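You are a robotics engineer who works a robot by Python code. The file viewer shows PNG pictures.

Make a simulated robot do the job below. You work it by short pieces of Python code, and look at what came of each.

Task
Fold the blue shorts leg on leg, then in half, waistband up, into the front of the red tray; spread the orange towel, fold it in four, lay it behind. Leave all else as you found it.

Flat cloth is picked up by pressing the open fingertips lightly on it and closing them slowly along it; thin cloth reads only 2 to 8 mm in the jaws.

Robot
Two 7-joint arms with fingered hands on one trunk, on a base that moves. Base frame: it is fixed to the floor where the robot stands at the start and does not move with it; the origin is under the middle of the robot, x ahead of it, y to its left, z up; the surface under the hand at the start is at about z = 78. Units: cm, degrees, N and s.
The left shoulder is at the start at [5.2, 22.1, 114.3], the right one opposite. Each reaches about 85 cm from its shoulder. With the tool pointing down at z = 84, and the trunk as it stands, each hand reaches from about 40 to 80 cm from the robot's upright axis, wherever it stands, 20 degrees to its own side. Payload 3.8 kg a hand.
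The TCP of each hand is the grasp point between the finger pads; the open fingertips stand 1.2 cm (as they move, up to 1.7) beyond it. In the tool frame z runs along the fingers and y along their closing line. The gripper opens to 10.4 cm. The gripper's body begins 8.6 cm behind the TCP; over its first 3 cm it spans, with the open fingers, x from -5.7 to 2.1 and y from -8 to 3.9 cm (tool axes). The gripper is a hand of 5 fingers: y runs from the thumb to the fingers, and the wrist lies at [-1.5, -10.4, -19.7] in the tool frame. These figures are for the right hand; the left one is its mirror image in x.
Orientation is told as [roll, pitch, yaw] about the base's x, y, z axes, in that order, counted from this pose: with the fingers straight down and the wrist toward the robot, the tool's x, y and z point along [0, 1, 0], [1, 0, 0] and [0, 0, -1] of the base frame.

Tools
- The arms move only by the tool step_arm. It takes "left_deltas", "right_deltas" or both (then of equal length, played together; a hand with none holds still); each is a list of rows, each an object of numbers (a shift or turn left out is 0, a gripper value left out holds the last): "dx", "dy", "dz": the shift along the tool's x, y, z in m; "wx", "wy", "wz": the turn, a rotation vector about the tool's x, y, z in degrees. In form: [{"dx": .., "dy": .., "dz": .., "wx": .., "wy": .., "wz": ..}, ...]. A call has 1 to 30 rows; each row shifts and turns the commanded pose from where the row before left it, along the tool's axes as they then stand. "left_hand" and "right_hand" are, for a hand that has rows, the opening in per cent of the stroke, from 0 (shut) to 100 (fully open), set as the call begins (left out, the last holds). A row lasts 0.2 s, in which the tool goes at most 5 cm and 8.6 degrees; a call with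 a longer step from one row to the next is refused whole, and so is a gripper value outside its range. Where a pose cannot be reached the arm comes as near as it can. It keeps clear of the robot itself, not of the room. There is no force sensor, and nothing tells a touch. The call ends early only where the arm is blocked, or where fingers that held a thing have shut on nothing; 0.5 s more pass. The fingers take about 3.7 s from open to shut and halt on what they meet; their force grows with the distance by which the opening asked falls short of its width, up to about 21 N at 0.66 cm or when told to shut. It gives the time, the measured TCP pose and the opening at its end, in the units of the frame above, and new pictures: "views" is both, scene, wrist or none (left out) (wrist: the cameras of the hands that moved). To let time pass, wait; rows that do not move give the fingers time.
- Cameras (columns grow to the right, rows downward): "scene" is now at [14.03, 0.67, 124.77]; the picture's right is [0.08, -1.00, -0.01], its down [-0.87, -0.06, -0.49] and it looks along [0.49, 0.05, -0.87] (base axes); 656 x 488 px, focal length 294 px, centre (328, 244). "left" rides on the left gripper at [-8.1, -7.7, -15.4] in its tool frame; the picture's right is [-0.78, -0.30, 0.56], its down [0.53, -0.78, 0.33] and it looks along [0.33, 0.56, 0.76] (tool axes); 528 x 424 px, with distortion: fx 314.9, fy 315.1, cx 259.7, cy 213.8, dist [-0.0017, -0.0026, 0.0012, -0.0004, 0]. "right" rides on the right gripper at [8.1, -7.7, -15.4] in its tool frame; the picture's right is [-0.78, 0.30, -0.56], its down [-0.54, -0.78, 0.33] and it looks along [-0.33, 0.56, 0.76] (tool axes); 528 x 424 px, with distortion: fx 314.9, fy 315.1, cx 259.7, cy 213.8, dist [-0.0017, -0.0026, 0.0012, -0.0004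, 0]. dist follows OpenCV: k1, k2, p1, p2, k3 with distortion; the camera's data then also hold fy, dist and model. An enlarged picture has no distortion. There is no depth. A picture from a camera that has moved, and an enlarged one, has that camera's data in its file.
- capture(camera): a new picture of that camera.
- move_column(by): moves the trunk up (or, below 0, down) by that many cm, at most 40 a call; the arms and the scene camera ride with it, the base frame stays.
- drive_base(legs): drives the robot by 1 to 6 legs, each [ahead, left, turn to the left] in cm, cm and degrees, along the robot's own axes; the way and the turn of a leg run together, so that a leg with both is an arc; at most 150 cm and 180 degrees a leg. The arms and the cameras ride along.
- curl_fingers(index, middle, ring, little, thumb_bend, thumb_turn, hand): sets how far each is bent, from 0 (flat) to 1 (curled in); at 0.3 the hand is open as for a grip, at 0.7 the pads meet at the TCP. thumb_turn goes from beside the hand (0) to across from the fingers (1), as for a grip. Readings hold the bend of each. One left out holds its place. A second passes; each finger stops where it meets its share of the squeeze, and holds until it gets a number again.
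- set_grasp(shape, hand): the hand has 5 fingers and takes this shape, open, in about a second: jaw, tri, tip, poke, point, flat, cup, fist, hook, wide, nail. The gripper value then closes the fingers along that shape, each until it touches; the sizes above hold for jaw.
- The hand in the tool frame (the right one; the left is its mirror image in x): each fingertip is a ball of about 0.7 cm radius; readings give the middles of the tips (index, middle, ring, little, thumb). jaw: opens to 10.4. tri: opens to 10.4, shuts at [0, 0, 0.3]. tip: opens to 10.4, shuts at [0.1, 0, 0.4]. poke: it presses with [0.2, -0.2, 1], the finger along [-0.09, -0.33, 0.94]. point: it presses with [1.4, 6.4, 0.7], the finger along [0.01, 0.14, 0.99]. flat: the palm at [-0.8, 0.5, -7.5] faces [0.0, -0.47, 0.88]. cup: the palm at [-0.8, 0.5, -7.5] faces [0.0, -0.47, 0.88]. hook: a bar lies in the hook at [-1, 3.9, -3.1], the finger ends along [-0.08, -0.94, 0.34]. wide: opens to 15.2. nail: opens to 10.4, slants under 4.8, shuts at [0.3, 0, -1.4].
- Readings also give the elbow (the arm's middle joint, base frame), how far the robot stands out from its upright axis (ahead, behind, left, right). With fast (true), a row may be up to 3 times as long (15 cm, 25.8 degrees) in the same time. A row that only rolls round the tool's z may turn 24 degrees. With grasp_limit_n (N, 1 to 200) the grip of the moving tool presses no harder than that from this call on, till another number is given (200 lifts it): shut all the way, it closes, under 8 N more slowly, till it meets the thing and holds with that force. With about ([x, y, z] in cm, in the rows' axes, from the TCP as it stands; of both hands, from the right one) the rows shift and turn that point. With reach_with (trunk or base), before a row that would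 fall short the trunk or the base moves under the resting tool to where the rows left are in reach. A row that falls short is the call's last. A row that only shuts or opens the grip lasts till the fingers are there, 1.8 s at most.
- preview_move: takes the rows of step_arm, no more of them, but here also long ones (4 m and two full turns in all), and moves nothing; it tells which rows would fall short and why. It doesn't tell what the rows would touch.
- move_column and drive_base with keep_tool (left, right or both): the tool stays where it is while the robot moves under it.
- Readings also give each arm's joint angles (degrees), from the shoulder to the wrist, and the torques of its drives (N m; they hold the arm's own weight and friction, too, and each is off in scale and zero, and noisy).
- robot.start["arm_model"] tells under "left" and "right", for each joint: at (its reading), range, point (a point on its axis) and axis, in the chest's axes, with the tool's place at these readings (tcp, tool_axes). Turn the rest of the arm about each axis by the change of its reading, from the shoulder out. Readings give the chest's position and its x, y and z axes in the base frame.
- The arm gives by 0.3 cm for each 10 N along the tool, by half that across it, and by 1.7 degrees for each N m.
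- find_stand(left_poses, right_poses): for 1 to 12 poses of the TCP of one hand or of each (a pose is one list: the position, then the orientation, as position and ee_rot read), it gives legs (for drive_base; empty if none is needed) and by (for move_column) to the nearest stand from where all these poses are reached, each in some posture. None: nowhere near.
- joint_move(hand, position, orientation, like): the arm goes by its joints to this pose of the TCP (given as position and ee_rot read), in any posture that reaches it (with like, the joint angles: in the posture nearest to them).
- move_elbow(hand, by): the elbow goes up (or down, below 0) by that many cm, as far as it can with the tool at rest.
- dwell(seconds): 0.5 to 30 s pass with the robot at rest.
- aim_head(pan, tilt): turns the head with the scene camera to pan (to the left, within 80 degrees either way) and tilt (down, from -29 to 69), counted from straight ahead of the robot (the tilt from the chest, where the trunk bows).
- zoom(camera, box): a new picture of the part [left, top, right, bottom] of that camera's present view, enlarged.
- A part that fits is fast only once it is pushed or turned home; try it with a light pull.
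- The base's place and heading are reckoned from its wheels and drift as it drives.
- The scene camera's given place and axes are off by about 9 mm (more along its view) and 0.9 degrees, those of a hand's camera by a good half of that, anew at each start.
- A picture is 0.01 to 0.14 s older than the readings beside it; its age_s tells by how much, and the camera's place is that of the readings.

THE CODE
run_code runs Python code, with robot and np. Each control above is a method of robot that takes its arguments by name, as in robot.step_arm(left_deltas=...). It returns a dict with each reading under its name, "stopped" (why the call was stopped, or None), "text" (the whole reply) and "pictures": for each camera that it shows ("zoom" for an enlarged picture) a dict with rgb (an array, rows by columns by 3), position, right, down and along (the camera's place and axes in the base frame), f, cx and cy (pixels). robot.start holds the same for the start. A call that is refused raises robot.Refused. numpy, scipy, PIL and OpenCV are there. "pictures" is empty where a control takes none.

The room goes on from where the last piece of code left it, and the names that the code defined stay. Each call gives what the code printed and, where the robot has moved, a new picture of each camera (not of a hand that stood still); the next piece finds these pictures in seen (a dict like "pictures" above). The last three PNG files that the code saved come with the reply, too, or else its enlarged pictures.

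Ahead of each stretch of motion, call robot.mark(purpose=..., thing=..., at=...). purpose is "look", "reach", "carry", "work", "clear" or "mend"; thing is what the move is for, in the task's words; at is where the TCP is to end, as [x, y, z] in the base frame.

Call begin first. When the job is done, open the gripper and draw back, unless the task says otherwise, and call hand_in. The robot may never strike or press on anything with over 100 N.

Request:
begin()

```text
The code runs in /workdir/runs/start0.
time: 0.0
left_position: [50.71, 24.09, 92.4]
left_ee_rot: [0.1, -0.3, 0.2]
left_opening: 10.36
left_shape: jaw
left_bend: [0.3, 0.3, 0.3, 0.3, 0.3, 0.97]
left_fingertips: [[-0.64, 5.83, 0.29], [1.03, 5.87, 0.4], [2.83, 6.04, 0.02], [4.27, 5.7, -1.81], [0.01, -5.93, 0.14]]
left_joint angles: [29.1, 31.4, -8.2, 122.4, 27.1, -98.2, 22.8]
left_joint torques: [10.72, 4.38, 4.69, 4.62, -0.23, 0.72, 0.02]
left_elbow: [16.79, 36.98, 91.81]
right_position: [57.98, -14.52, 90.43]
right_ee_rot: [-0.1, 0.2, 0.0]
right_opening: 10.36
right_shape: jaw
right_bend: [0.3, 0.3, 0.3, 0.3, 0.3, 0.97]
right_fingertips: [[0.62, 5.84, 0.31], [-1.08, 5.84, 0.37], [-2.72, 5.87, 0.03], [-4.3, 5.69, -1.94], [-0.02, -5.82, 0.25]]
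right_joint angles: [48.4, 27.1, -32.9, 103.7, 24.3, -91.0, 35.2]
right_joint torques: [10.87, 1.81, 2.16, 5.18, -0.2, 0.58, 0.16]
right_elbow: [24.32, -33.99, 95.41]
trunk travel left (down, up): [-22.1, 23.5]
robot x, y, heading: [-0.15, -0.3, 0.0]
stands out: [66.0, 32.0, 44.0, 42.0]
chest position: [1.24, 0.0, 114.86]
chest axes: [[0.9894, 0.0, -0.1453], [0.0, 1.0, 0.0], [0.1453, 0.0, 0.9894]]
head pan, tilt: [4.6, 52.4]
at 0 s; pictures: scene, right, left
```

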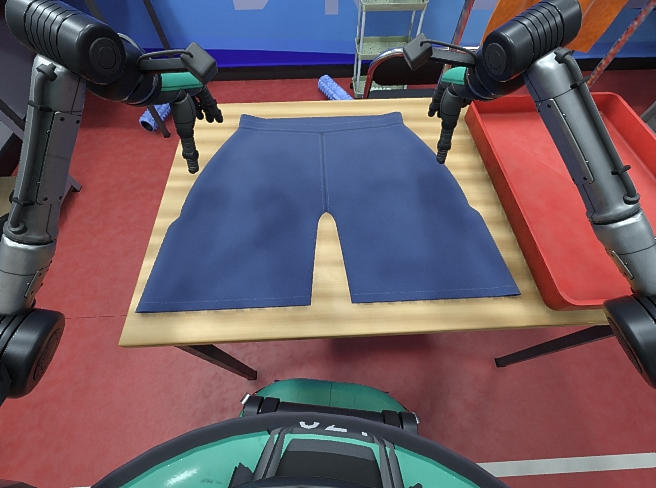

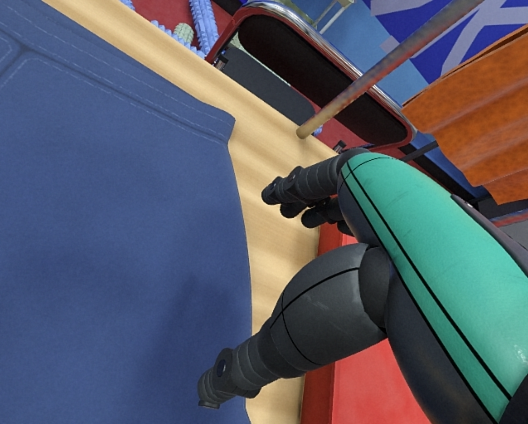

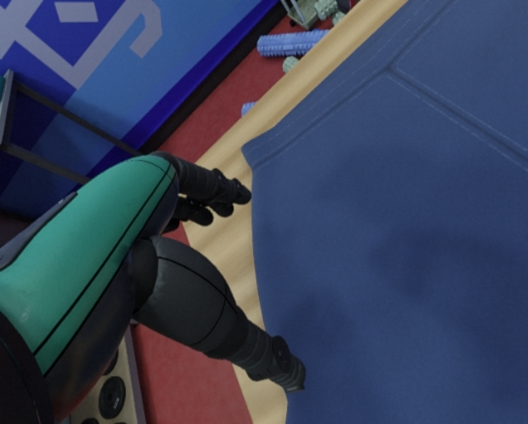

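```python
import numpy as np, cv2
from PIL import Image
print(robot.start.keys())
S0=robot.start['pictures']
for k,v in S0.items():
    print(k,{a:b for a,b in v.items() if a!='rgb'})
print(robot.start['arm_model'])
robot.mark(purpose="look",thing="orange towel and red tray",at=[57.98,-14.52,90.43])
r=robot.aim_head(pan=-32,tilt=30)
print(r['text'])
P1=r['pictures']['scene']
print({a:b for a,b in P1.items() if a!='rgb'})
```

```text
dict_keys(['stopped', 'text', 'time', 'left_position', 'left_ee_rot', 'left_opening', 'left_shape', 'left_bend', 'left_fingertips', 'left_joint angles', 'left_joint torques', 'left_elbow', 'right_position', 'right_ee_rot', 'right_opening', 'right_shape', 'right_bend', 'right_fingertips', 'right_joint angles', 'right_joint torques', 'right_elbow', 'trunk travel left (down, up)', 'robot x, y, heading', 'stands out', 'chest position', 'chest axes', 'head pan, tilt', 'pictures', 'arm_model'])
scene {'position': array([ 14.03,   0.67, 124.77]), 'right': array([ 0.08  , -0.9967, -0.0117]), 'down': array([-0.8703, -0.0641, -0.4883]), 'along': array([ 0.4859,  0.0493, -0.8726]), 'f': 293.8, 'cx': 328.0, 'cy': 244.0, 'age_s': 0.03}
right {'position': array([ 50.31,  -6.28, 105.76]), 'right': array([ 0.2966, -0.7747,  0.5584]), 'down': array([-0.7775, -0.5354, -0.3298]), 'along': array([ 0.5545, -0.3363, -0.7612]), 'f': 314.9, 'cx': 259.7, 'cy': 213.8, 'fy': 315.1, 'dist': array([-0.0017, -0.0026,  0.0012, -0.0004,  0.    ]), 'model': 'radial', 'age_s': 0.029}
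left {'position': array([ 42.95,  15.98, 107.7 ]), 'right': array([-0.2907, -0.7762, -0.5594]), 'down': array([-0.7759,  0.5334, -0.3368]), 'along': array([ 0.5598,  0.3362, -0.7573]), 'f': 314.9, 'cx': 259.7, 'cy': 213.8, 'fy': 315.1, 'dist': array([-0.0017, -0.0026,  0.0012, -0.0004,  0.    ]), 'model': 'radial', 'age_s': 0.05}
{'left': {'at': [29.1, 31.37, -8.18, 122.42, 27.07, -98.17, 22.77], 'range': [[-66.0, 170.0], [-23.0, 147.0], [-147.0, 147.0], [2.0, 144.0], [-164.0, 164.0], [-115.0, 115.0], [-172.0, 172.0]], 'point': [[3.97, 15.21, 0.02], [3.97, 22.11, 0.02], [7.61, 26.67, -6.51], [18.77, 36.95, -20.53], [26.87, 34.05, -13.84], [38.86, 25.54, 2.93], [42.8, 25.56, -0.91]], 'axis': [[0.0, -1.0, 0.0], [0.8736, 0.0, 0.4866], [-0.4155, -0.5205, 0.7459], [0.1264, -0.8452, -0.5194], [-0.5376, 0.3816, -0.7519], [-0.2669, -0.9229, -0.2776], [-0.7154, -0.0033, 0.6987]], 'slides': [False, False, False, False, False, False, False], 'tcp': [52.17, 24.1, -14.99], 'tool_axes': [[-0.0039, 1.0, 0.0008], [0.9885, 0.0037, 0.1509], [0.1509, 0.0013, -0.9886]]}, 'right': {'at': [48.39, 27.1, -32.91, 103.74, 24.27, -90.99, 35.19], 'range': [[-66.0, 170.0], [-23.0, 147.0], [-147.0, 147.0], [2.0, 144.0], [-164.0, 164.0], [-115.0, 115.0], [-172.0, 172.0]], 'point': [[3.97, -15.21, 0.02], [3.97, -22.11, 0.02], [9.8, -26.1, -5.16], [25.61, -33.98, -15.87], [33.95, -28.89, -11.04], [46.51, -15.99, 2.13], [50.41, -16.0, -1.74]], 'axis': [[0.0, -1.0, 0.0], [-0.6639, 0.0, -0.7479], [0.6658, -0.4555, -0.591], [0.0747, -0.7474, 0.6602], [0.5631, 0.5781, 0.5906], [0.4064, -0.816, 0.4112], [0.7097, -0.0015, -0.7045]], 'slides': [False, False, False, False, False, False, False], 'tcp': [59.66, -14.54, -15.9], 'tool_axes': [[-0.0004, 1.0, -0.0026], [0.9897, 0.0008, 0.1428], [0.1428, -0.0025, -0.9897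]]}}
time: 1.4
left_position: [50.71, 24.09, 92.4]
left_ee_rot: [0.1, -0.3, 0.2]
left_opening: 10.36
left_shape: jaw
left_bend: [0.3, 0.3, 0.3, 0.3, 0.3, 0.97]
left_fingertips: [[-0.64, 5.83, 0.29], [1.03, 5.87, 0.4], [2.83, 6.04, 0.02], [4.27, 5.7, -1.81], [0.01, -5.93, 0.14]]
left_joint angles: [29.1, 31.4, -8.2, 122.4, 27.1, -98.2, 22.8]
left_joint torques: [10.69, 4.44, 4.79, 4.57, -0.19, 0.73, 0.03]
left_elbow: [16.79, 36.91, 91.8]
right_position: [57.98, -14.52, 90.43]
right_ee_rot: [-0.1, 0.2, 0.0]
right_opening: 10.36
right_shape: jaw
right_bend: [0.3, 0.3, 0.3, 0.3, 0.3, 0.97]
right_fingertips: [[0.62, 5.84, 0.31], [-1.08, 5.84, 0.37], [-2.72, 5.87, 0.03], [-4.3, 5.69, -1.94], [-0.02, -5.82, 0.25]]
right_joint angles: [48.4, 27.1, -32.9, 103.7, 24.3, -91.0, 35.2]
right_joint torques: [10.83, 2.42, 2.24, 5.34, -0.19, 0.52, 0.16]
right_elbow: [24.32, -33.99, 95.41]
trunk travel left (down, up): [-22.1, 23.5]
robot x, y, heading: [-0.15, -0.3, 0.0]
stands out: [66.0, 32.0, 44.0, 42.0]
chest position: [1.23, 0.0, 114.86]
chest axes: [[0.9894, 0.0, -0.1453], [0.0, 1.0, 0.0], [0.1453, 0.0, 0.9894]]
head pan, tilt: [-32.0, 30.1]
{'position': array([ 14.94,  -5.37, 128.3 ]), 'right': array([-0.5237, -0.8484,  0.0769]), 'down': array([-0.5469,  0.2656, -0.794 ]), 'along': array([ 0.6532, -0.4579, -0.603 ]), 'f': 293.8, 'cx': 328.0, 'cy': 244.0, 'age_s': 0.056}
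at 1 s; pictures: scene
```

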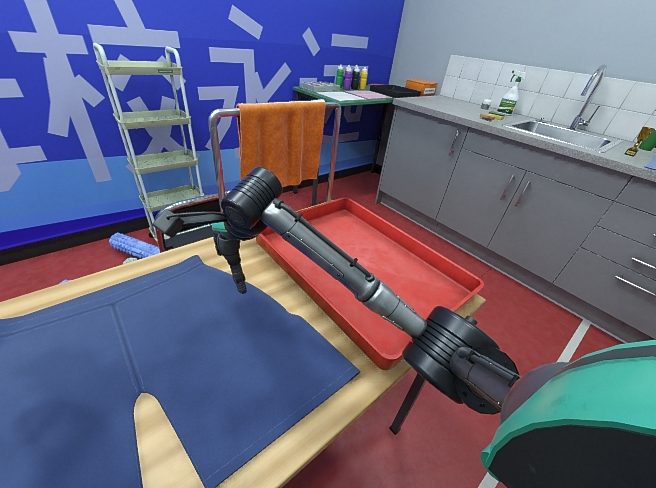

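```python
def ray(P,u,v):
    d=P['along']+P['right']*(u-P['cx'])/P['f']+P['down']*(v-P['cy'])/P.get('fy',P['f'])
    return d/np.linalg.norm(d)
def onz(P,u,v,z=78.):
    d=ray(P,u,v); t=(z-P['position'][2])/d[2]
    return P['position']+t*d
def proj(P,p):
    q=np.array(p,float)-P['position']; z=q@P['along']
    return np.array([P['cx']+P['f']*(q@P['right'])/z,P['cy']+P.get('fy',P['f'])*(q@P['down'])/z])
def tri(*obs):
    A=np.zeros((3,3));b=np.zeros(3)
    for P,u,v in obs:
        d=ray(P,u,v);M=np.eye(3)-np.outer(d,d);A+=M;b+=M@P['position']
    p=np.linalg.solve(A,b)
    e=[np.linalg.norm(np.cross(p-P['position'],ray(P,u,v))) for P,u,v in obs]
    return p.round(2),np.round(e,2)
def save(P,name,s=1):
    im=Image.fromarray(P['rgb'])
    if s!=1: im=im.resize((int(im.width*s),int(im.height*s)),Image.LANCZOS)
    im.save(name)
P0=S0['scene']
for n,(u,v) in dict(wl=(241,114),wr=(401,112),hl=(135,312),hli=(311,305),hri=(352,303),hr=(521,294),crotch=(326,211),kinkL=(180,215),kinkR=(476,209),tabFL=(119,345),tabBL=(190,105),tabBR=(440,98),tabFR=(606,323)).items():
    print(n,onz(P0,u,v).round(1))
print('P1')
for n,(u,v) in dict(wr=(197,255),hr=(360,372),hri=(206,487),crotch=(143,392),kink=(298,316),tabFR=(486,299)).items():
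    print(n,onz(P1,u,v).round(1))
print(tri((P0,401,112),(P1,197,255),(S0['right'],235,118)))
print(tri((P0,241,114),(S0['left'],242,148)))
z=robot.zoom(camera='scene',box=[190,80,370,230]);Z1=z['pictures']['zoom'];save(Z1,'z1.png')
z=robot.zoom(camera='scene',box=[240,180,510,390]);Z2=z['pictures']['zoom'];save(Z2,'z2.png')
save(P0,'p0.png',2)
```

```text
wl [74.7 27.4 78. ]
wr [ 78.  -11.4  78. ]
hl [25.1 33.6 78. ]
hli [28.5  5.2 78. ]
hri [29.3 -1.5 78. ]
hr [ 33.  -29.3  78. ]
crotch [47.4  4.3 78. ]
kinkL [44.4 32.5 78. ]
kinkR [ 49.9 -24.7  78. ]
tabFL [19.9 34.  78. ]
tabBL [77.3 40.9 78. ]
tabBR [ 84.  -21.4  78. ]
tabFR [ 29.1 -41.3  78. ]
P1
wr [ 80.3 -10.6  78. ]
hr [ 34.1 -28.6  78. ]
hri [31.2 -0.9 78. ]
crotch [48.8  4.7 78. ]
kink [ 50.7 -24.5  78. ]
tabFR [ 34.  -66.6  78. ]
(array([ 82.01, -11.28,  76.09]), array([1.17, 0.66, 0.51]))
(array([83.17, 30.84, 71.72]), array([0.27, 0.27]))
at 1 s; pictures: z1.png, z2.png, p0.png
```

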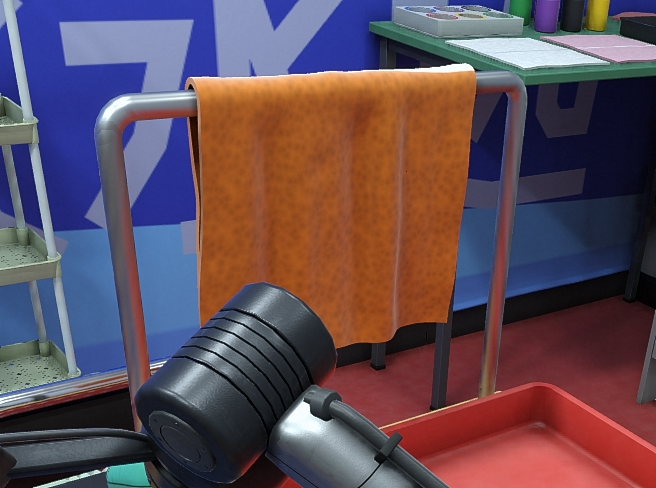

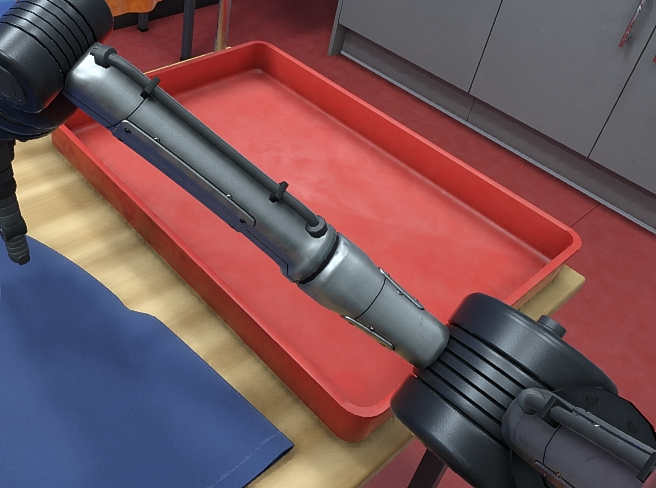

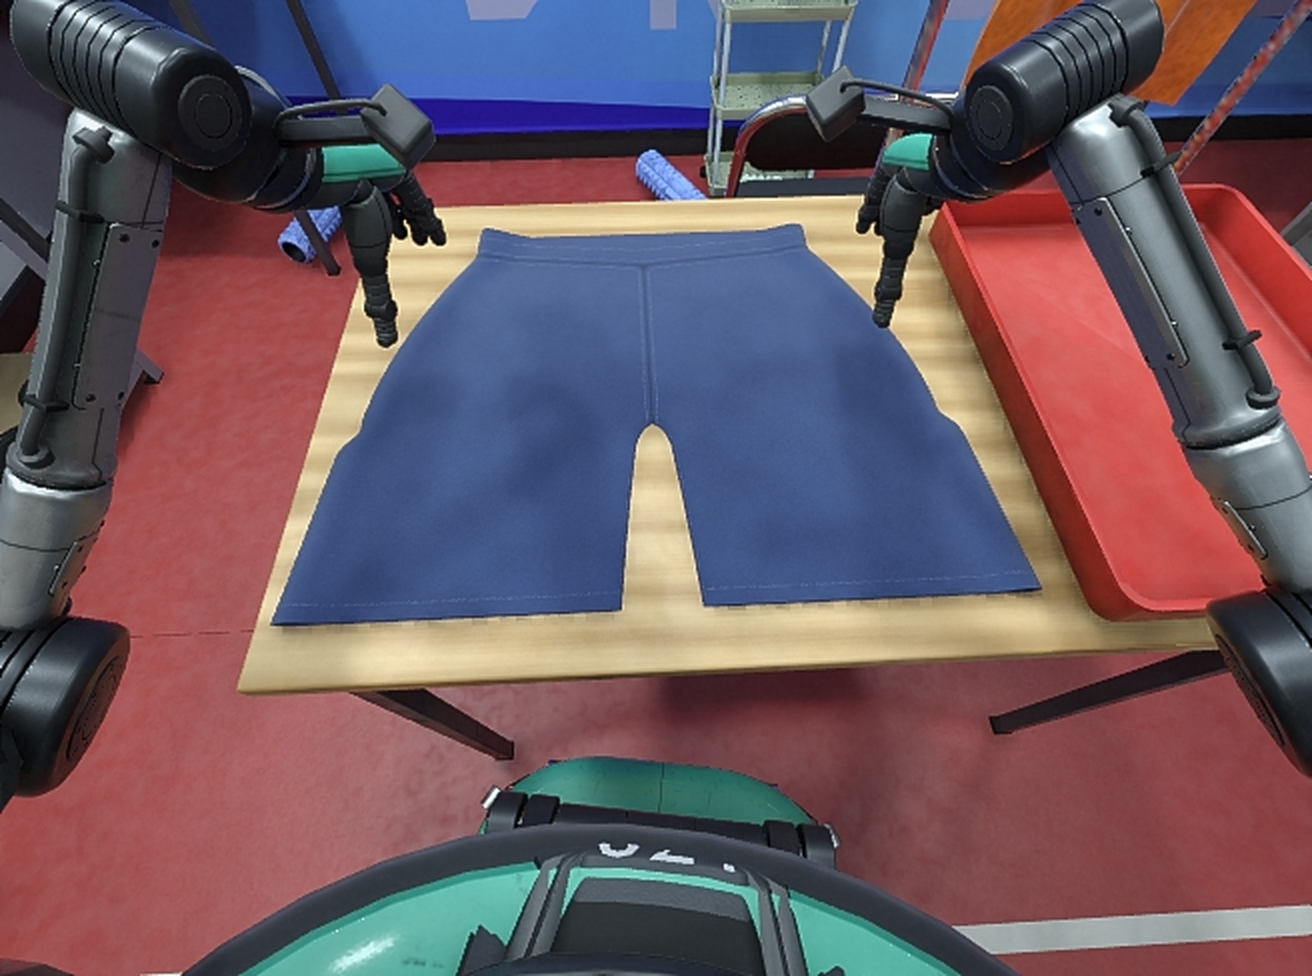

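```python
ZL=robot.zoom(camera='left',box=[220,0,484,212])['pictures']['zoom'];save(ZL,'zl.png')
ZR=robot.zoom(camera='right',box=[0,0,330,265])['pictures']['zoom'];save(ZR,'zr.png')
ZS=robot.zoom(camera='scene',box=[80,235,240,355])['pictures']['zoom'];save(ZS,'zs.png')
for Z in (ZL,ZR,ZS): print({a:b for a,b in Z.items() if a!='rgb'},Z['rgb'].shape)
```

```text
{'position': array([ 42.95,  15.98, 107.7 ]), 'right': array([-0.2908, -0.7762, -0.5595]), 'down': array([-0.7759,  0.5335, -0.3368]), 'along': array([ 0.5598,  0.3362, -0.7573]), 'f': 625.9, 'cx': 78.9, 'cy': 428.3, 'age_s': 0.043} (425, 528, 3)
{'position': array([ 50.3 ,  -6.29, 105.76]), 'right': array([ 0.2966, -0.7748,  0.5583]), 'down': array([-0.7775, -0.5354, -0.3299]), 'along': array([ 0.5545, -0.3363, -0.7612]), 'f': 501.0, 'cx': 415.6, 'cy': 343.1, 'age_s': 0.022} (425, 528, 3)
{'position': array([ 14.94,  -5.37, 128.3 ]), 'right': array([-0.5237, -0.8484,  0.0769]), 'down': array([-0.5469,  0.2656, -0.794 ]), 'along': array([ 0.6532, -0.4579, -0.603 ]), 'f': 1195.0, 'cx': 1011.2, 'cy': 36.6, 'age_s': 0.056} (488, 656, 3)
at 1 s; pictures: zl.png, zr.png, zs.png
```

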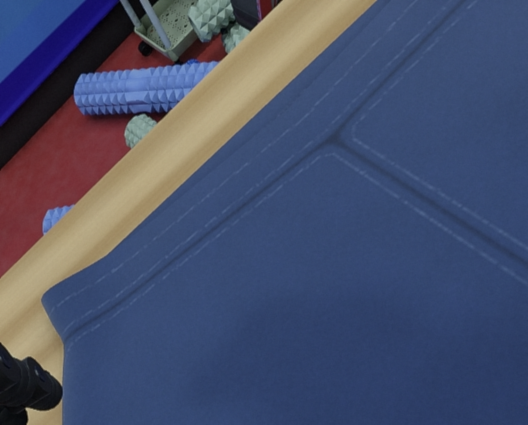

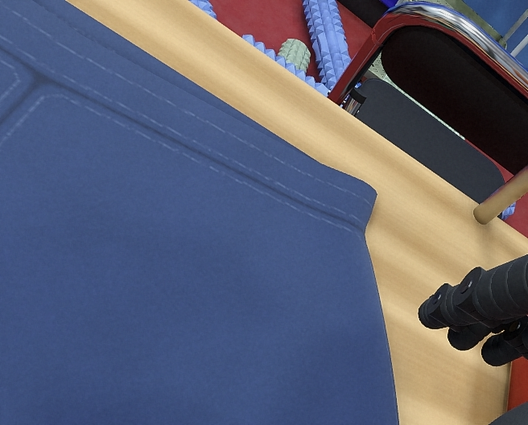

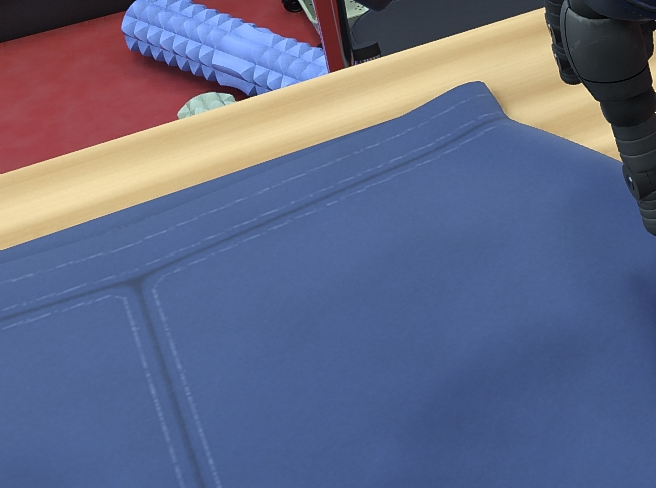

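```python
print('junc LR',tri((ZL,336,139),(ZR,42,76)))
print('junc all',tri((ZL,336,139),(ZR,42,76),(ZS,136,283),(P0,322.5,132.5)))
for Z,u,v in ((ZL,336,139),(ZR,42,76),(ZS,136,283),(P0,322.5,132.5)): print(onz(Z,u,v,78.3).round(1))
print('wr',tri((ZR,377,192),(ZS,482,82)),onz(ZR,377,192,78.3),onz(ZS,482,82,78.3))
print('wl',onz(ZL,42,296,78.3))
print('post L base',onz(ZR,482,216,78))
print('tray')
for h in (82,83,84):
  print(h,[onz(Z2,u,v,h).round(1) for u,v in ((262,41),(581,240),(362,417),(55,125))])
print('tray bottom',[onz(Z2,u,v,78).round(1) for u,v in ((352,442),(52,143),(258,69),(548,259))])
print('post R base',onz(Z2,221,50,78), 'table corner',onz(Z2,585,278,78))
robot.mark(purpose="look",thing="room at the left of the table",at=[50.7,24.1,92.4])
r=robot.aim_head(pan=55,tilt=45)
P2=r['pictures']['scene']
```

```text
junc LR (array([70.62,  7.99, 78.73]), array([0.12, 0.12]))
junc all (array([70.74,  7.73, 78.16]), array([0.47, 0.44, 0.35, 1.16]))
[71.2  7.9 78.3]
[70.8  8.2 78.3]
[71.1  7.9 78.3]
[69.1  6.9 78.3]
wr (array([ 82.03, -11.01,  76.54]), array([0.05, 0.05])) [ 80.15335673 -10.77614525  78.3       ] [ 79.71175493 -10.77298167  78.3       ]
wl [76.30349386 28.09753802 78.3       ]
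post L base [ 86.68650219 -20.23461531  78.        ]
tray
82 [array([ 84.1, -59.6,  82. ]), array([ 35.9, -65.8,  82. ]), array([ 31.9, -32.7,  82. ]), array([ 77.1, -25.9,  82. ])]
83 [array([ 82.6, -58.4,  83. ]), array([ 35.4, -64.5,  83. ]), array([ 31.5, -32.2,  83. ]), array([ 75.8, -25.5,  83. ])]
84 [array([ 81.1, -57.2,  84. ]), array([ 35. , -63.2,  84. ]), array([ 31.1, -31.6,  84. ]), array([ 74.5, -25. ,  84. ])]
tray bottom [array([ 32.1, -32.9,  78. ]), array([ 79.2, -26. ,  78. ]), array([ 83.2, -58.8,  78. ]), array([ 37.6, -65.1,  78. ])]
post R base [ 90.24578685 -56.80885937  78.        ] table corner [ 33.92404357 -66.30082274  78.        ]
at 3 s; pictures: scene
```

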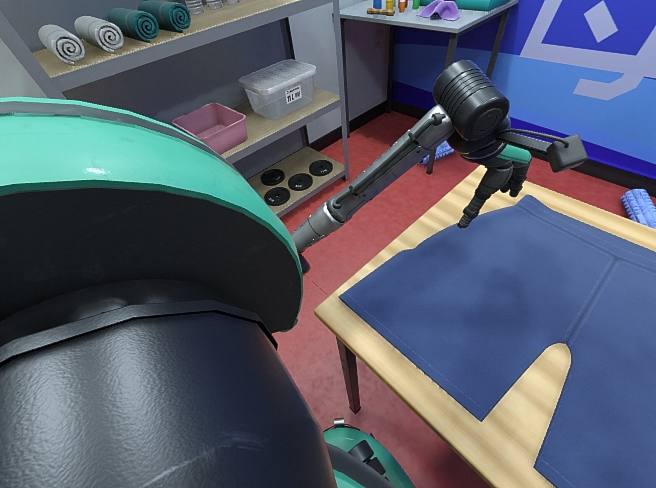

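```python
from scipy.spatial.transform import Rotation as Rot
from scipy.optimize import least_squares
def crops(items,name,half=14,s=8):
    tiles=[]
    for P,u,v in items:
        im=P['rgb']; u0=int(round(u));v0=int(round(v))
        pad=cv2.copyMakeBorder(im,half,half,half,half,cv2.BORDER_CONSTANT)
        t=pad[v0:v0+2*half,u0:u0+2*half]
        t=cv2.resize(t,None,fx=s,fy=s,interpolation=cv2.INTER_CUBIC)
        c=(int((u-u0+half)*s),int((v-v0+half)*s))
        cv2.drawMarker(t,c,(255,255,0),cv2.MARKER_CROSS,10,1)
        tiles.append(t)
    n=5
    while len(tiles)%n: tiles.append(np.zeros_like(tiles[0]))
    Image.fromarray(np.vstack([np.hstack(tiles[i:i+n]) for i in range(0,len(tiles),n)])).save(name)
obs={'wl':[(P0,241.5,113.5),(P2,528,195),(ZL,42,296)],
'wr':[(P0,400,112),(P1,197,255),(ZR,377,192)],
'j':[(P0,322.5,132.5),(ZL,336,139),(ZR,42,76),(ZS,136,283),(P2,616,259)],
'cr':[(P0,326,211.5),(P1,143,392),(P2,562,343)],
'hl':[(P0,135.5,312.5),(P2,338,297)],
'hli':[(P0,310.5,304.5),(P2,483,421)],
'hri':[(P0,352,303),(P2,534,467)],
'hr':[(P0,521,294),(P1,360,372)],
'tfl':[(P0,119,345),(P2,314,311)]}
crops([o for k in obs for o in obs[k]],'c.png')
def Rm(rot):
    return Rot.from_euler('xyz',rot,degrees=True).as_matrix()@np.array([[0,1,0],[1,0,0],[0,0,-1.]]).T
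st=robot.start
tips={}
for h in('left','right'):
    R=Rm(st[h+'_ee_rot']); tips[h]=np.array(st[h+'_position'])+np.array(st[h+'_fingertips'])@R.T
crops([(P0,*proj(P0,tips['left'][4])),(P0,*proj(P0,tips['left'][0])),(P0,*proj(P0,tips['right'][4])),(P0,*proj(P0,tips['right'][0])),(P1,*proj(P1,tips['right'][4])),(P2,*proj(P2,tips['left'][4])),(P2,*proj(P2,tips['left'][0])),(S0['left'],*proj(S0['left'],tips['left'][4])),(S0['left'],*proj(S0['left'],tips['left'][0])),(S0['right'],*proj(S0['right'],tips['right'][4])),(S0['right'],*proj(S0['right'],tips['right'][0]))],'t.png',half=20,s=6)
```

```text
at 3 s; pictures: c.png, t.png
```

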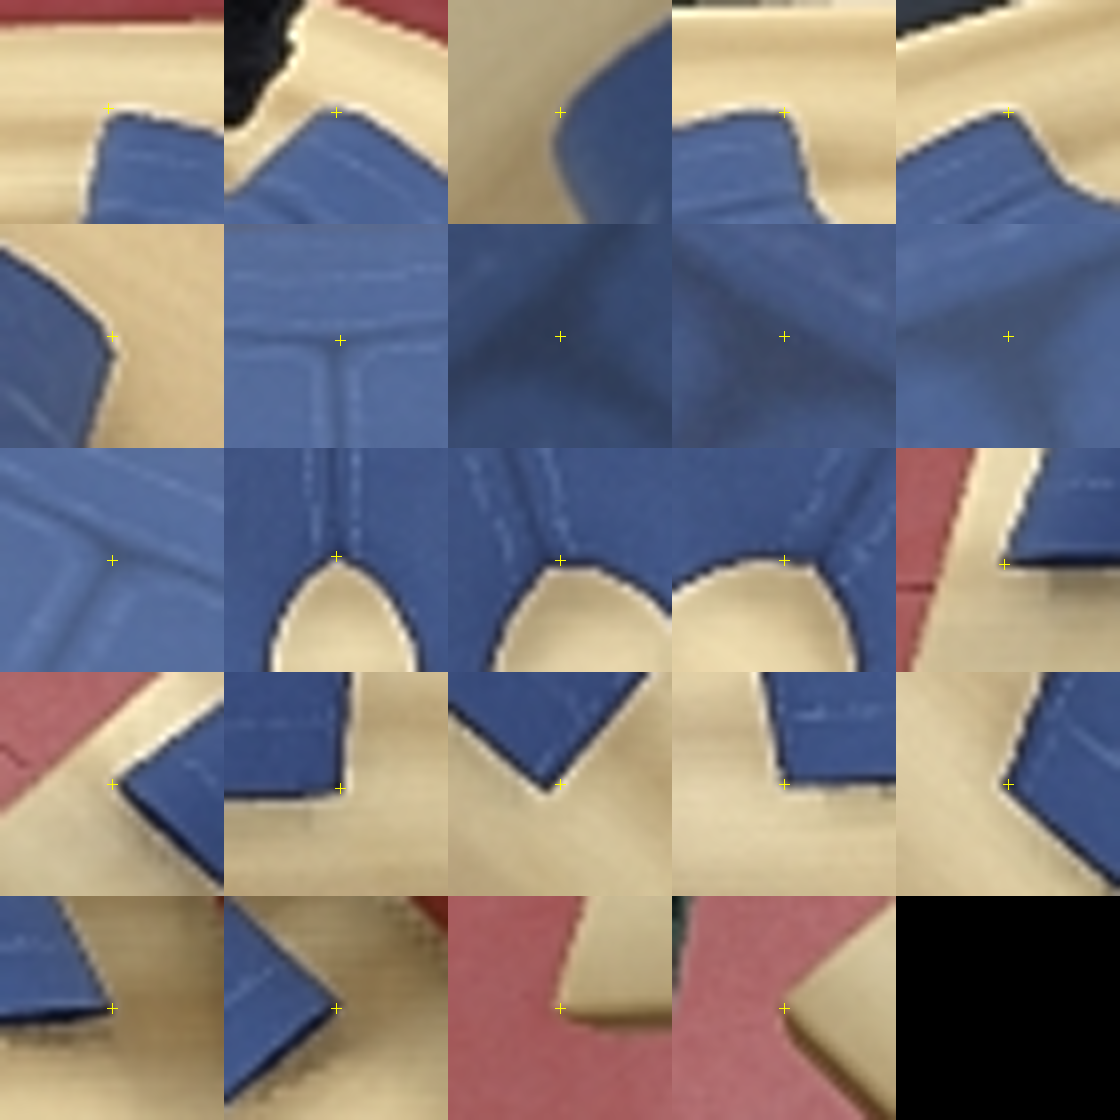

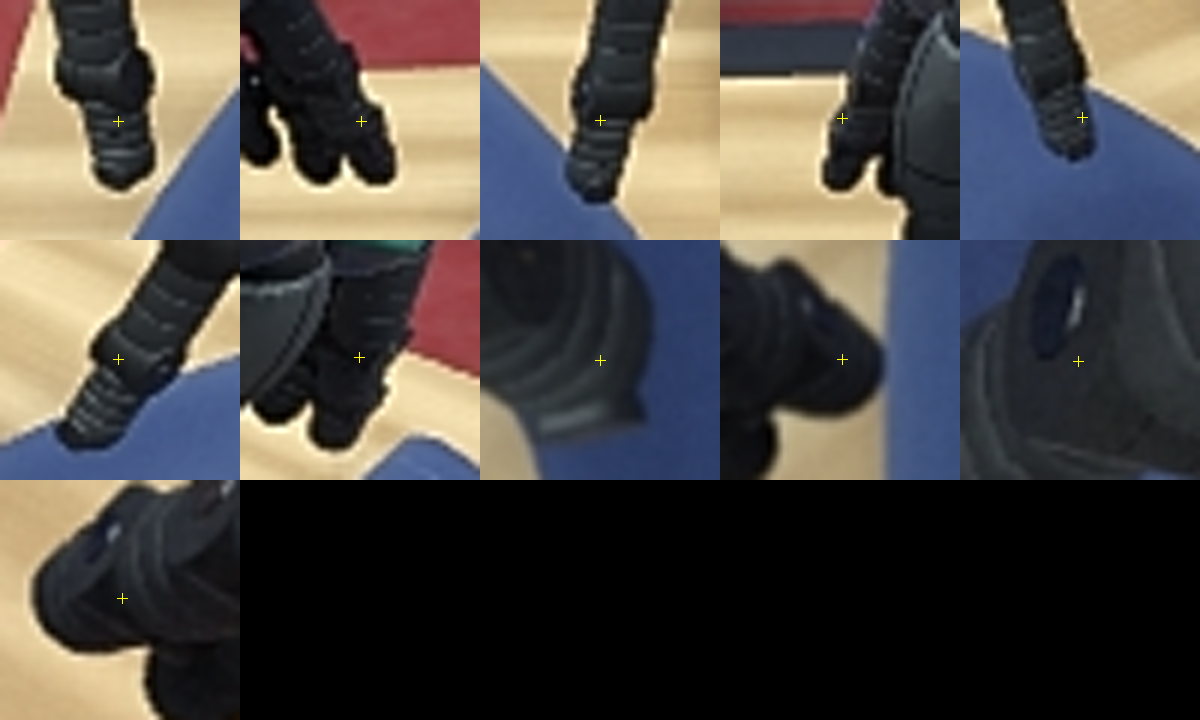

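```python
obs={'wl':[(P0,242,114.3),(P2,528,195),(ZL,41.3,299)],
'wr':[(P0,400.5,112.3),(P1,198,255),(ZR,377.3,193.5)],
'j':[(P0,322,132.5),(ZL,335,139),(ZR,42,77),(ZS,136,283.5),(P2,615.5,257.5)],
'cr':[(P0,326,212),(P1,142,392.7),(P2,565.5,343.5)],
'hl':[(P0,135.7,312.5),(P2,339,297)],
'hli':[(P0,311,305),(P2,481.5,422)],
'hri':[(P0,352,303.3),(P2,533,467.5)],
'hr':[(P0,521,294.2),(P1,360,372)],
'tfl':[(P0,119,345),(P2,314,311)]}
def off(P,p,du,dv):
    u,v=proj(P,p);return (P,u+du,v+dv,p)
tipobs=[off(P0,tips['left'][4],.3,7),off(P0,tips['left'][0],2.3,6.8),off(P0,tips['right'][4],-1.2,9.3),off(P0,tips['right'][0],0,9),off(P1,tips['right'][4],-1.7,3.3),off(P2,tips['left'][4],-5,10.5),off(P2,tips['left'][0],-4,11.3)]
camid={id(P0):0,id(P1):0,id(P2):0,id(ZS):0,id(ZL):1,id(ZR):2}
def corr(P,e):
    B=np.array([P['right'],P['down'],P['along']]).T
    Q=dict(P);B2=B@Rot.from_rotvec(np.radians(e[3:6])).as_matrix()
    Q['position']=P['position']+B@e[:3];Q['right'],Q['down'],Q['along']=B2.T
    return Q
names=list(obs)
def res(x):
    E=x[:18].reshape(3,6);zc=x[18];pts=x[19:].reshape(-1,3);r=[]
    for k,p in zip(names,pts):
        for P,u,v in obs[k]:
            Q=corr(P,E[camid[id(P)]]);r+=list((proj(Q,p)-[u,v])/(P['f']/294*0.8))
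        r.append((p[2]-(zc+(0 if k=='tfl' else .5)))/0.25)
    for P,u,v,p in tipobs:
        r+=list((proj(corr(P,E[0]),p)-[u,v])/2.)
    r+=list(E[0]/[.5,.5,.9,.6,.6,.6])+list(E[1]/[.4,.4,.5,.4,.4,.4])+list(E[2]/[.4,.4,.5,.4,.4,.4])
    r.append((zc-78)/1.)
    return np.array(r)
x0=np.r_[np.zeros(18),78,np.concatenate([onz(*obs[k][0]) for k in names])]
s=least_squares(res,x0);E=s.x[:18].reshape(3,6)
print(E.round(2),s.x[18],s.cost);print(res(s.x).round(1))
for k,p in zip(names,s.x[19:].reshape(-1,3)):print(k,p.round(1))
```

```text
[[ 0.32 -0.55 -0.49  0.62  0.07 -1.19]
 [ 0.29 -0.13 -0.2   0.09  0.26 -0.02]
 [ 0.29 -0.02  0.23  0.02  0.24  0.01]] 78.3356932466393 10.062412944223958
[ 0.5  0.2 -0.2 -0.7  0.2  0.1  0.   0.2  0.1 -0.1  0.4  0.1 -0.1  0.
 -0.9  0.3  0.1 -0.2  0.1  0.1 -0.6 -0.1  0.5  0.4 -0.3  0.3 -0.5 -0.3
  0.4  0.1  0.2 -0.2  0.6  0.  -0.6 -0.4  0.2 -0.   0.   0.  -0.  -0.
  0.1  0.2  0.1 -0.1  0.  -0.6  0.5  0.3 -0.7  0.2  0.5  0.6 -0.  -1.
  0.1  0.3 -1.  -0.2 -0.5 -0.4  0.4 -0.4  0.6 -0.4  0.5  0.7 -0.3  0.2
 -0.1  0.6 -1.1 -0.5  1.   0.1 -2.   0.7 -0.3 -0.4  0.2  0.6 -0.1  0.7
 -0.1  0.5  0.   0.6  0.   0.3]
wl [75.3 27.4 78.8]
wr [ 79.9 -11.2  78.8]
j [70.7  7.5 78.8]
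cr [48.2  4.  78.8]
hl [25.2 32.5 78.9]
hli [29.2  4.6 78.8]
hri [30.1 -2.  78.8]
hr [ 34.4 -29.8  78.9]
tfl [20.1 33.3 78.4]
at 3 s; pictures: none, as the robot has not moved
```

```python
def C(P,k='scene'): return corr(P,E[{'scene':0,'left':1,'right':2}[k]])
def top(P,name,z=78.6,xr=(10,100),yr=(-80,50),s=8,grid=True):
    xs=np.arange(xr[1],xr[0],-1/s);ys=np.arange(yr[1],yr[0],-1/s)
    X,Y=np.meshgrid(xs,ys,indexing='ij');q=np.stack([X,Y,np.full_like(X,z)],-1)-P['position']
    d=q@P['along'];u=P['cx']+P['f']*(q@P['right'])/d;v=P['cy']+P.get('fy',P['f'])*(q@P['down'])/d
    u[d<1]=-9
    im=cv2.remap(P['rgb'],(u-.5).astype('f4'),(v-.5).astype('f4'),cv2.INTER_CUBIC)
    if grid:
        ov=im.copy()
        for x in range(int(np.ceil(xr[0]/10))*10,int(xr[1])+1,10):
            r=int((xr[1]-x)*s);cv2.line(ov,(0,r),(im.shape[1],r),(255,255,255),1);cv2.putText(im,str(x),(2,r-2),0,.45,(255,255,0),1);cv2.putText(ov,str(x),(2,r-2),0,.45,(255,255,0),1)
        for y in range(int(np.ceil(yr[0]/10))*10,int(yr[1])+1,10):
            c=int((yr[1]-y)*s);cv2.line(ov,(c,0),(c,im.shape[0]),(255,255,255),1);cv2.putText(im,str(y),(c+2,12),0,.45,(255,255,0),1);cv2.putText(ov,str(y),(c+2,12),0,.45,(255,255,0),1)
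        im=cv2.addWeighted(im,.65,ov,.35,0)
    if name: Image.fromarray(im).save(name)
    return im
top(C(P0),'t0.png');top(C(P1),'t1.png',z=83)
cZ1,cZ2,cP0,cP1=C(Z1),C(Z2),C(P0),C(P1);cR=C(S0['right'],'right');cZR=C(ZR,'right')
print('post L base',onz(cZR,482,216,78.2),'post R base',onz(cZ2,221,50,78.2))
print('tray BL rim',tri((cP0,471,104),(cZ2,54,122)),'BR',tri((cP0,613,92.5),(cZ2,262,41)), 'FL',tri((cP0,568,302),(cZ2,362,417)))
print('tray bottom',[onz(cZ2,u,v,78.3).round(1) for u,v in ((352,442),(52,143),(258,69),(548,259))])
print('towel low right corner',tri((cP0,592,51),(cZ1,447,322)))
```

```text
post L base [ 86.87285182 -20.61822855  78.2       ] post R base [ 93.01639467 -58.6584818   78.2       ]
tray BL rim (array([ 78.85, -26.56,  82.59]), array([0.22, 0.22])) BR (array([ 89.85, -63.66,  80.61]), array([0.26, 0.26])) FL (array([ 31.82, -33.41,  83.68]), array([0.02, 0.02]))
tray bottom [array([ 32.5, -34.5,  78.3]), array([ 80.3, -26.8,  78.3]), array([ 85.7, -60.8,  78.3]), array([ 38.9, -68. ,  78.3])]
towel low right corner (array([ 81.65, -45.9 ,  93.82]), array([0.02, 0.02]))
at 3 s; pictures: t0.png, t1.png
```

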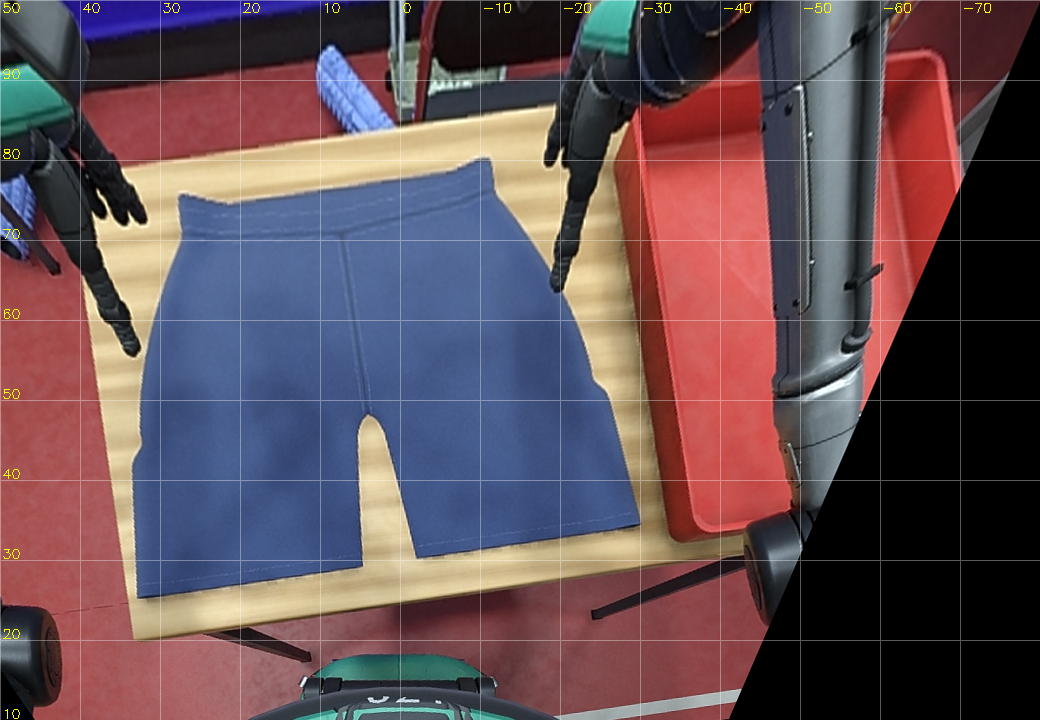

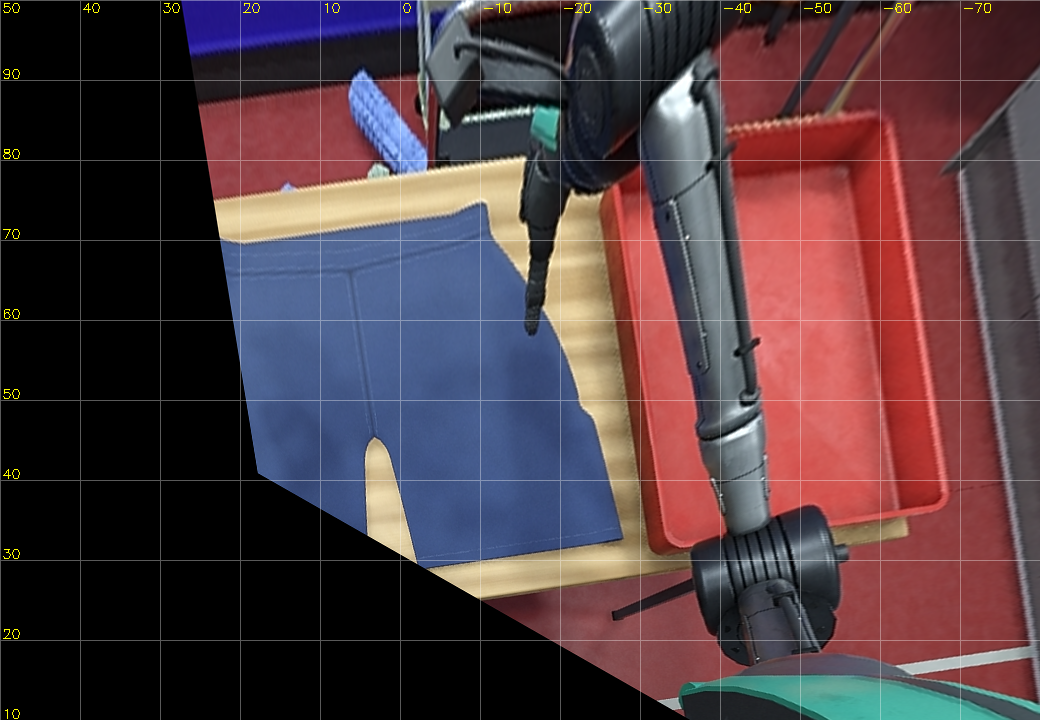

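```python
AM=robot.start['arm_model']
def rv(a,t):
    c,s_=np.cos(t),np.sin(t);K=np.array([[0,-a[2],a[1]],[a[2],0,-a[0]],[-a[1],a[0],0]]);return np.eye(3)+s_*K+(1-c)*K@K
AMn={h:dict(at=np.array(AM[h]['at']),rg=np.array(AM[h]['range']),pt=np.array(AM[h]['point']),ax=np.array(AM[h]['axis'])/np.linalg.norm(AM[h]['axis'],axis=1)[:,None],tcp=np.array(AM[h]['tcp']),R=np.array(AM[h]['tool_axes']).T) for h in('left','right')}
def fk(h,q):
    m=AMn[h];R=np.eye(3);t=np.zeros(3);pts=[];axs=[]
    for i in range(7):
        pts.append(R@m['pt'][i]+t);axs.append(R@m['ax'][i])
        Ri=rv(m['ax'][i],np.radians(q[i]-m['at'][i]));t=t+R@(m['pt'][i]-Ri@m['pt'][i]);R=R@Ri
    return R@m['tcp']+t,R@m['R'],np.array(pts),np.array(axs)
def ik(h,p,R,q0,chest,it=60,margin=3):
    cp,cR=chest;p=cR.T@(np.array(p)-cp);R=cR.T@R;q=np.array(q0,float);rg=AMn[h]['rg'];lo=rg[:,0]+margin;hi=rg[:,1]-margin
    lo=lo.copy();lo[3]=12
    for k in range(it):
        t,Rt,pts,axs=fk(h,q)
        e=np.r_[p-t,20*Rot.from_matrix(R@Rt.T).as_rotvec()]
        if np.linalg.norm(e)<.02:break
        J=np.vstack([np.cross(axs,t-pts).T,20*axs.T]);w=np.ones(7)
        for _ in range(2):
            Jw=J*w;dq=np.degrees(Jw.T@np.linalg.solve(Jw@Jw.T+2*np.eye(6),e))
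            bad=((q<=lo+1e-6)&(dq<0))|((q>=hi-1e-6)&(dq>0))
            if not bad.any():break
            w[bad]=0
        dq*=min(1,15/max(abs(dq).max(),1e-9));q=np.clip(q+dq,lo,hi)
    return q,np.linalg.norm(e),pts@cR.T+cp
def chest_of(r): return np.array(r['chest position']),np.array(r['chest axes']).T
def eul(R): return Rot.from_matrix(R@np.array([[0,1,0],[1,0,0],[0,0,-1.]])).as_euler('xyz',degrees=True)
def Rz(a): return rv([0,0,1],np.radians(a))
def Ry(a): return rv([0,1,0],np.radians(a))
def Rx(a): return rv([1,0,0],np.radians(a))
D=Rm([0,0,0])
ch=chest_of(st)
print(fk('left',AMn['left']['at'])[2].round(1))
TH=8.2
def ori(yaw,fwd=0,side=0,th=TH): return Rz(th)@Rx(side)@Ry(-fwd)@Rz(yaw)@D
print(ori(90,35).round(2))
A0=np.array([29,30.5,79.5]);A1=np.array([37.5,-27,81]);B0=np.array([72,25,79.5]);B1=np.array([76.5,-9,81])
def pose(p,R): return list(map(float,p))+list(map(float,eul(R)))
for name,(L,Rr) in {'Lnear':([pose(A0,ori(-90)),pose(A1,ori(-90))],[pose(B0,ori(70,30)),pose(B1,ori(90,30))]),
  'Rnear':([pose(B0,ori(-90,30)),pose(B1,ori(-90,30))],[pose(A0,ori(90)),pose(A1,ori(90))]),
  'Rnear2':([pose(B0,ori(-70,30)),pose(B1,ori(-70,30))],[pose(A0,ori(90)),pose(A1,ori(90))]),
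  'far only L':([pose(B0,ori(-90,30)),pose(B1,ori(-90,30))],None),
  'near only R':(None,[pose(A0,ori(90)),pose(A1,ori(90))]),
  'near only L':([pose(A0,ori(-90)),pose(A1,ori(-90))],None)}.items():
    kw={}
    if L: kw['left_poses']=L
    if Rr: kw['right_poses']=Rr
    print(name,robot.find_stand(**kw)['text'])
```

```text
[[  4.   15.2   0. ]
 [  4.   22.1   0. ]
 [  7.6  26.7  -6.5]
 [ 18.8  37.  -20.5]
 [ 26.9  34.  -13.8]
 [ 38.9  25.5   2.9]
 [ 42.8  25.6  -0.9]]
[[-0.81 -0.14  0.57]
 [-0.12  0.99  0.08]
 [-0.57  0.   -0.82]]
Lnear legs: [[0.0, -15.0, 0.0], [0.0, 0.0, 30.0]]
by: -20.0
Rnear legs: []
by: -20.0
Rnear2 legs: []
by: -20.0
far only L legs: [[15.0, -7.5, 0.0]]
by: -10.0
near only R legs: [[0.0, 7.5, 0.0]]
by: 0.0
near only L legs: [[0.0, -7.5, 0.0]]
by: 0.0
at 3 s; pictures: scene
```

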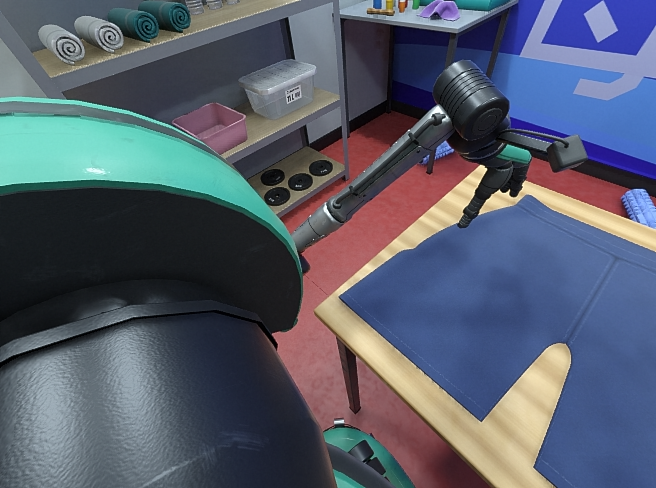

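```python
cP2=C(P2)
print('legFL foot',onz(cP0,254,377,0).round(1),onz(cP2,355,411,0).round(1),'legFR foot',onz(cP0,498,363,0).round(1),onz(cP1,395,432,0).round(1))
print('lamp',tri((cP0,245,400),(cP2,340,423)))
for z in (20,40,60): print(z,[onz(cP0,u,v,z).round(1) for u,v in((330,379),(275,383),(385,392),(241,405),(417,420))])
print('shelf',onz(cP2,348,180,0).round(1),onz(cP2,275,225,0).round(1))
def chest_at(dx,dy,dth=0,dz=0,c=None):
    cp,cR=c or ch
    return Rz(dth)@cp+[dx,dy,dz],Rz(dth)@cR
def show(h,p,R,c,q0=None):
    q,e,pts=ik(h,p,R,AMn[h]['at'] if q0 is None else q0,c,it=150)
    print(h,np.round(p,1),'e',round(e,2),q.round(0),'elbow',pts[3].round(0),'wrist',pts[5].round(0));return q
for dz in(0,-8):
  c=chest_at(0,10,0,dz)
  show('left',B0,ori(-90,30),c);show('right',A0,ori(90),c)
  c=chest_at(4,-18,0,dz)
  show('left',B1,ori(-90,30,-25),c);show('right',A1,ori(90,0,25),c)
save(P2,'p2.png',2)
```

```text
legFL foot [23.5 30.4  0. ] [23.4 29.6  0. ] legFR foot [ 38.  -65.5   0. ] [ 37.3 -65.2   0. ]
lamp (array([15.15, 24.36, 30.37]), array([0.05, 0.05]))
20 [array([23.9,  0.7, 20. ]), array([20.9, 18.4, 20. ]), array([ 21.8, -17.2,  20. ]), array([13.7, 27.9, 20. ]), array([ 15. , -27.1,  20. ])]
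40 [array([22. ,  0.6, 40. ]), array([19.7, 15. , 40. ]), array([ 20.4, -13.9,  40. ]), array([13.8, 22.7, 40. ]), array([ 14.9, -21.9,  40. ])]
60 [array([20.2,  0.6, 60. ]), array([18.4, 11.6, 60. ]), array([ 18.9, -10.6,  60. ]), array([13.9, 17.4, 60. ]), array([ 14.7, -16.7,  60. ])]
shelf [107.5 145.5   0. ] [ 46.2 140.1   0. ]
left [72.  25.  79.5] e 0.01 [ 62.  17. -35.  46.  69. -55. -91.] elbow [29. 39. 99.] wrist [62. 34. 97.]
right [29.  30.5 79.5] e 0.0 [ 45.   2. -70.  99.  50. -73. -20.] elbow [ 24. -11.  92.] wrist [32. 20. 99.]
left [76.5 -9.  81. ] e 0.01 [  59.   12.  -28.   39.   95.  -51. -107.] elbow [33.  9. 98.] wrist [66.  7. 93.]
right [ 37.5 -27.   81. ] e 0.01 [ 13.  50. -25. 116. 105. -68. -74.] elbow [ 13. -62.  95.] wrist [ 42. -44.  94.]
left [72.  25.  79.5] e 0.02 [ 65.  19. -33.  56.  65. -64. -82.] elbow [30. 40. 93.] wrist [62. 34. 97.]
right [29.  30.5 79.5] e 0.01 [ 51.  -1. -65. 105.  54. -82. -14.] elbow [26. -9. 86.] wrist [32. 20. 99.]
left [76.5 -9.  81. ] e 0.0 [ 60.  16. -27.  53.  87. -54. -91.] elbow [33. 11. 91.] wrist [66.  7. 93.]
right [ 37.5 -27.   81. ] e 0.02 [ 16.  50. -17. 123. 106. -73. -62.] elbow [ 15. -62.  87.] wrist [ 42. -44.  94.]
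at 3 s; pictures: p2.png
```

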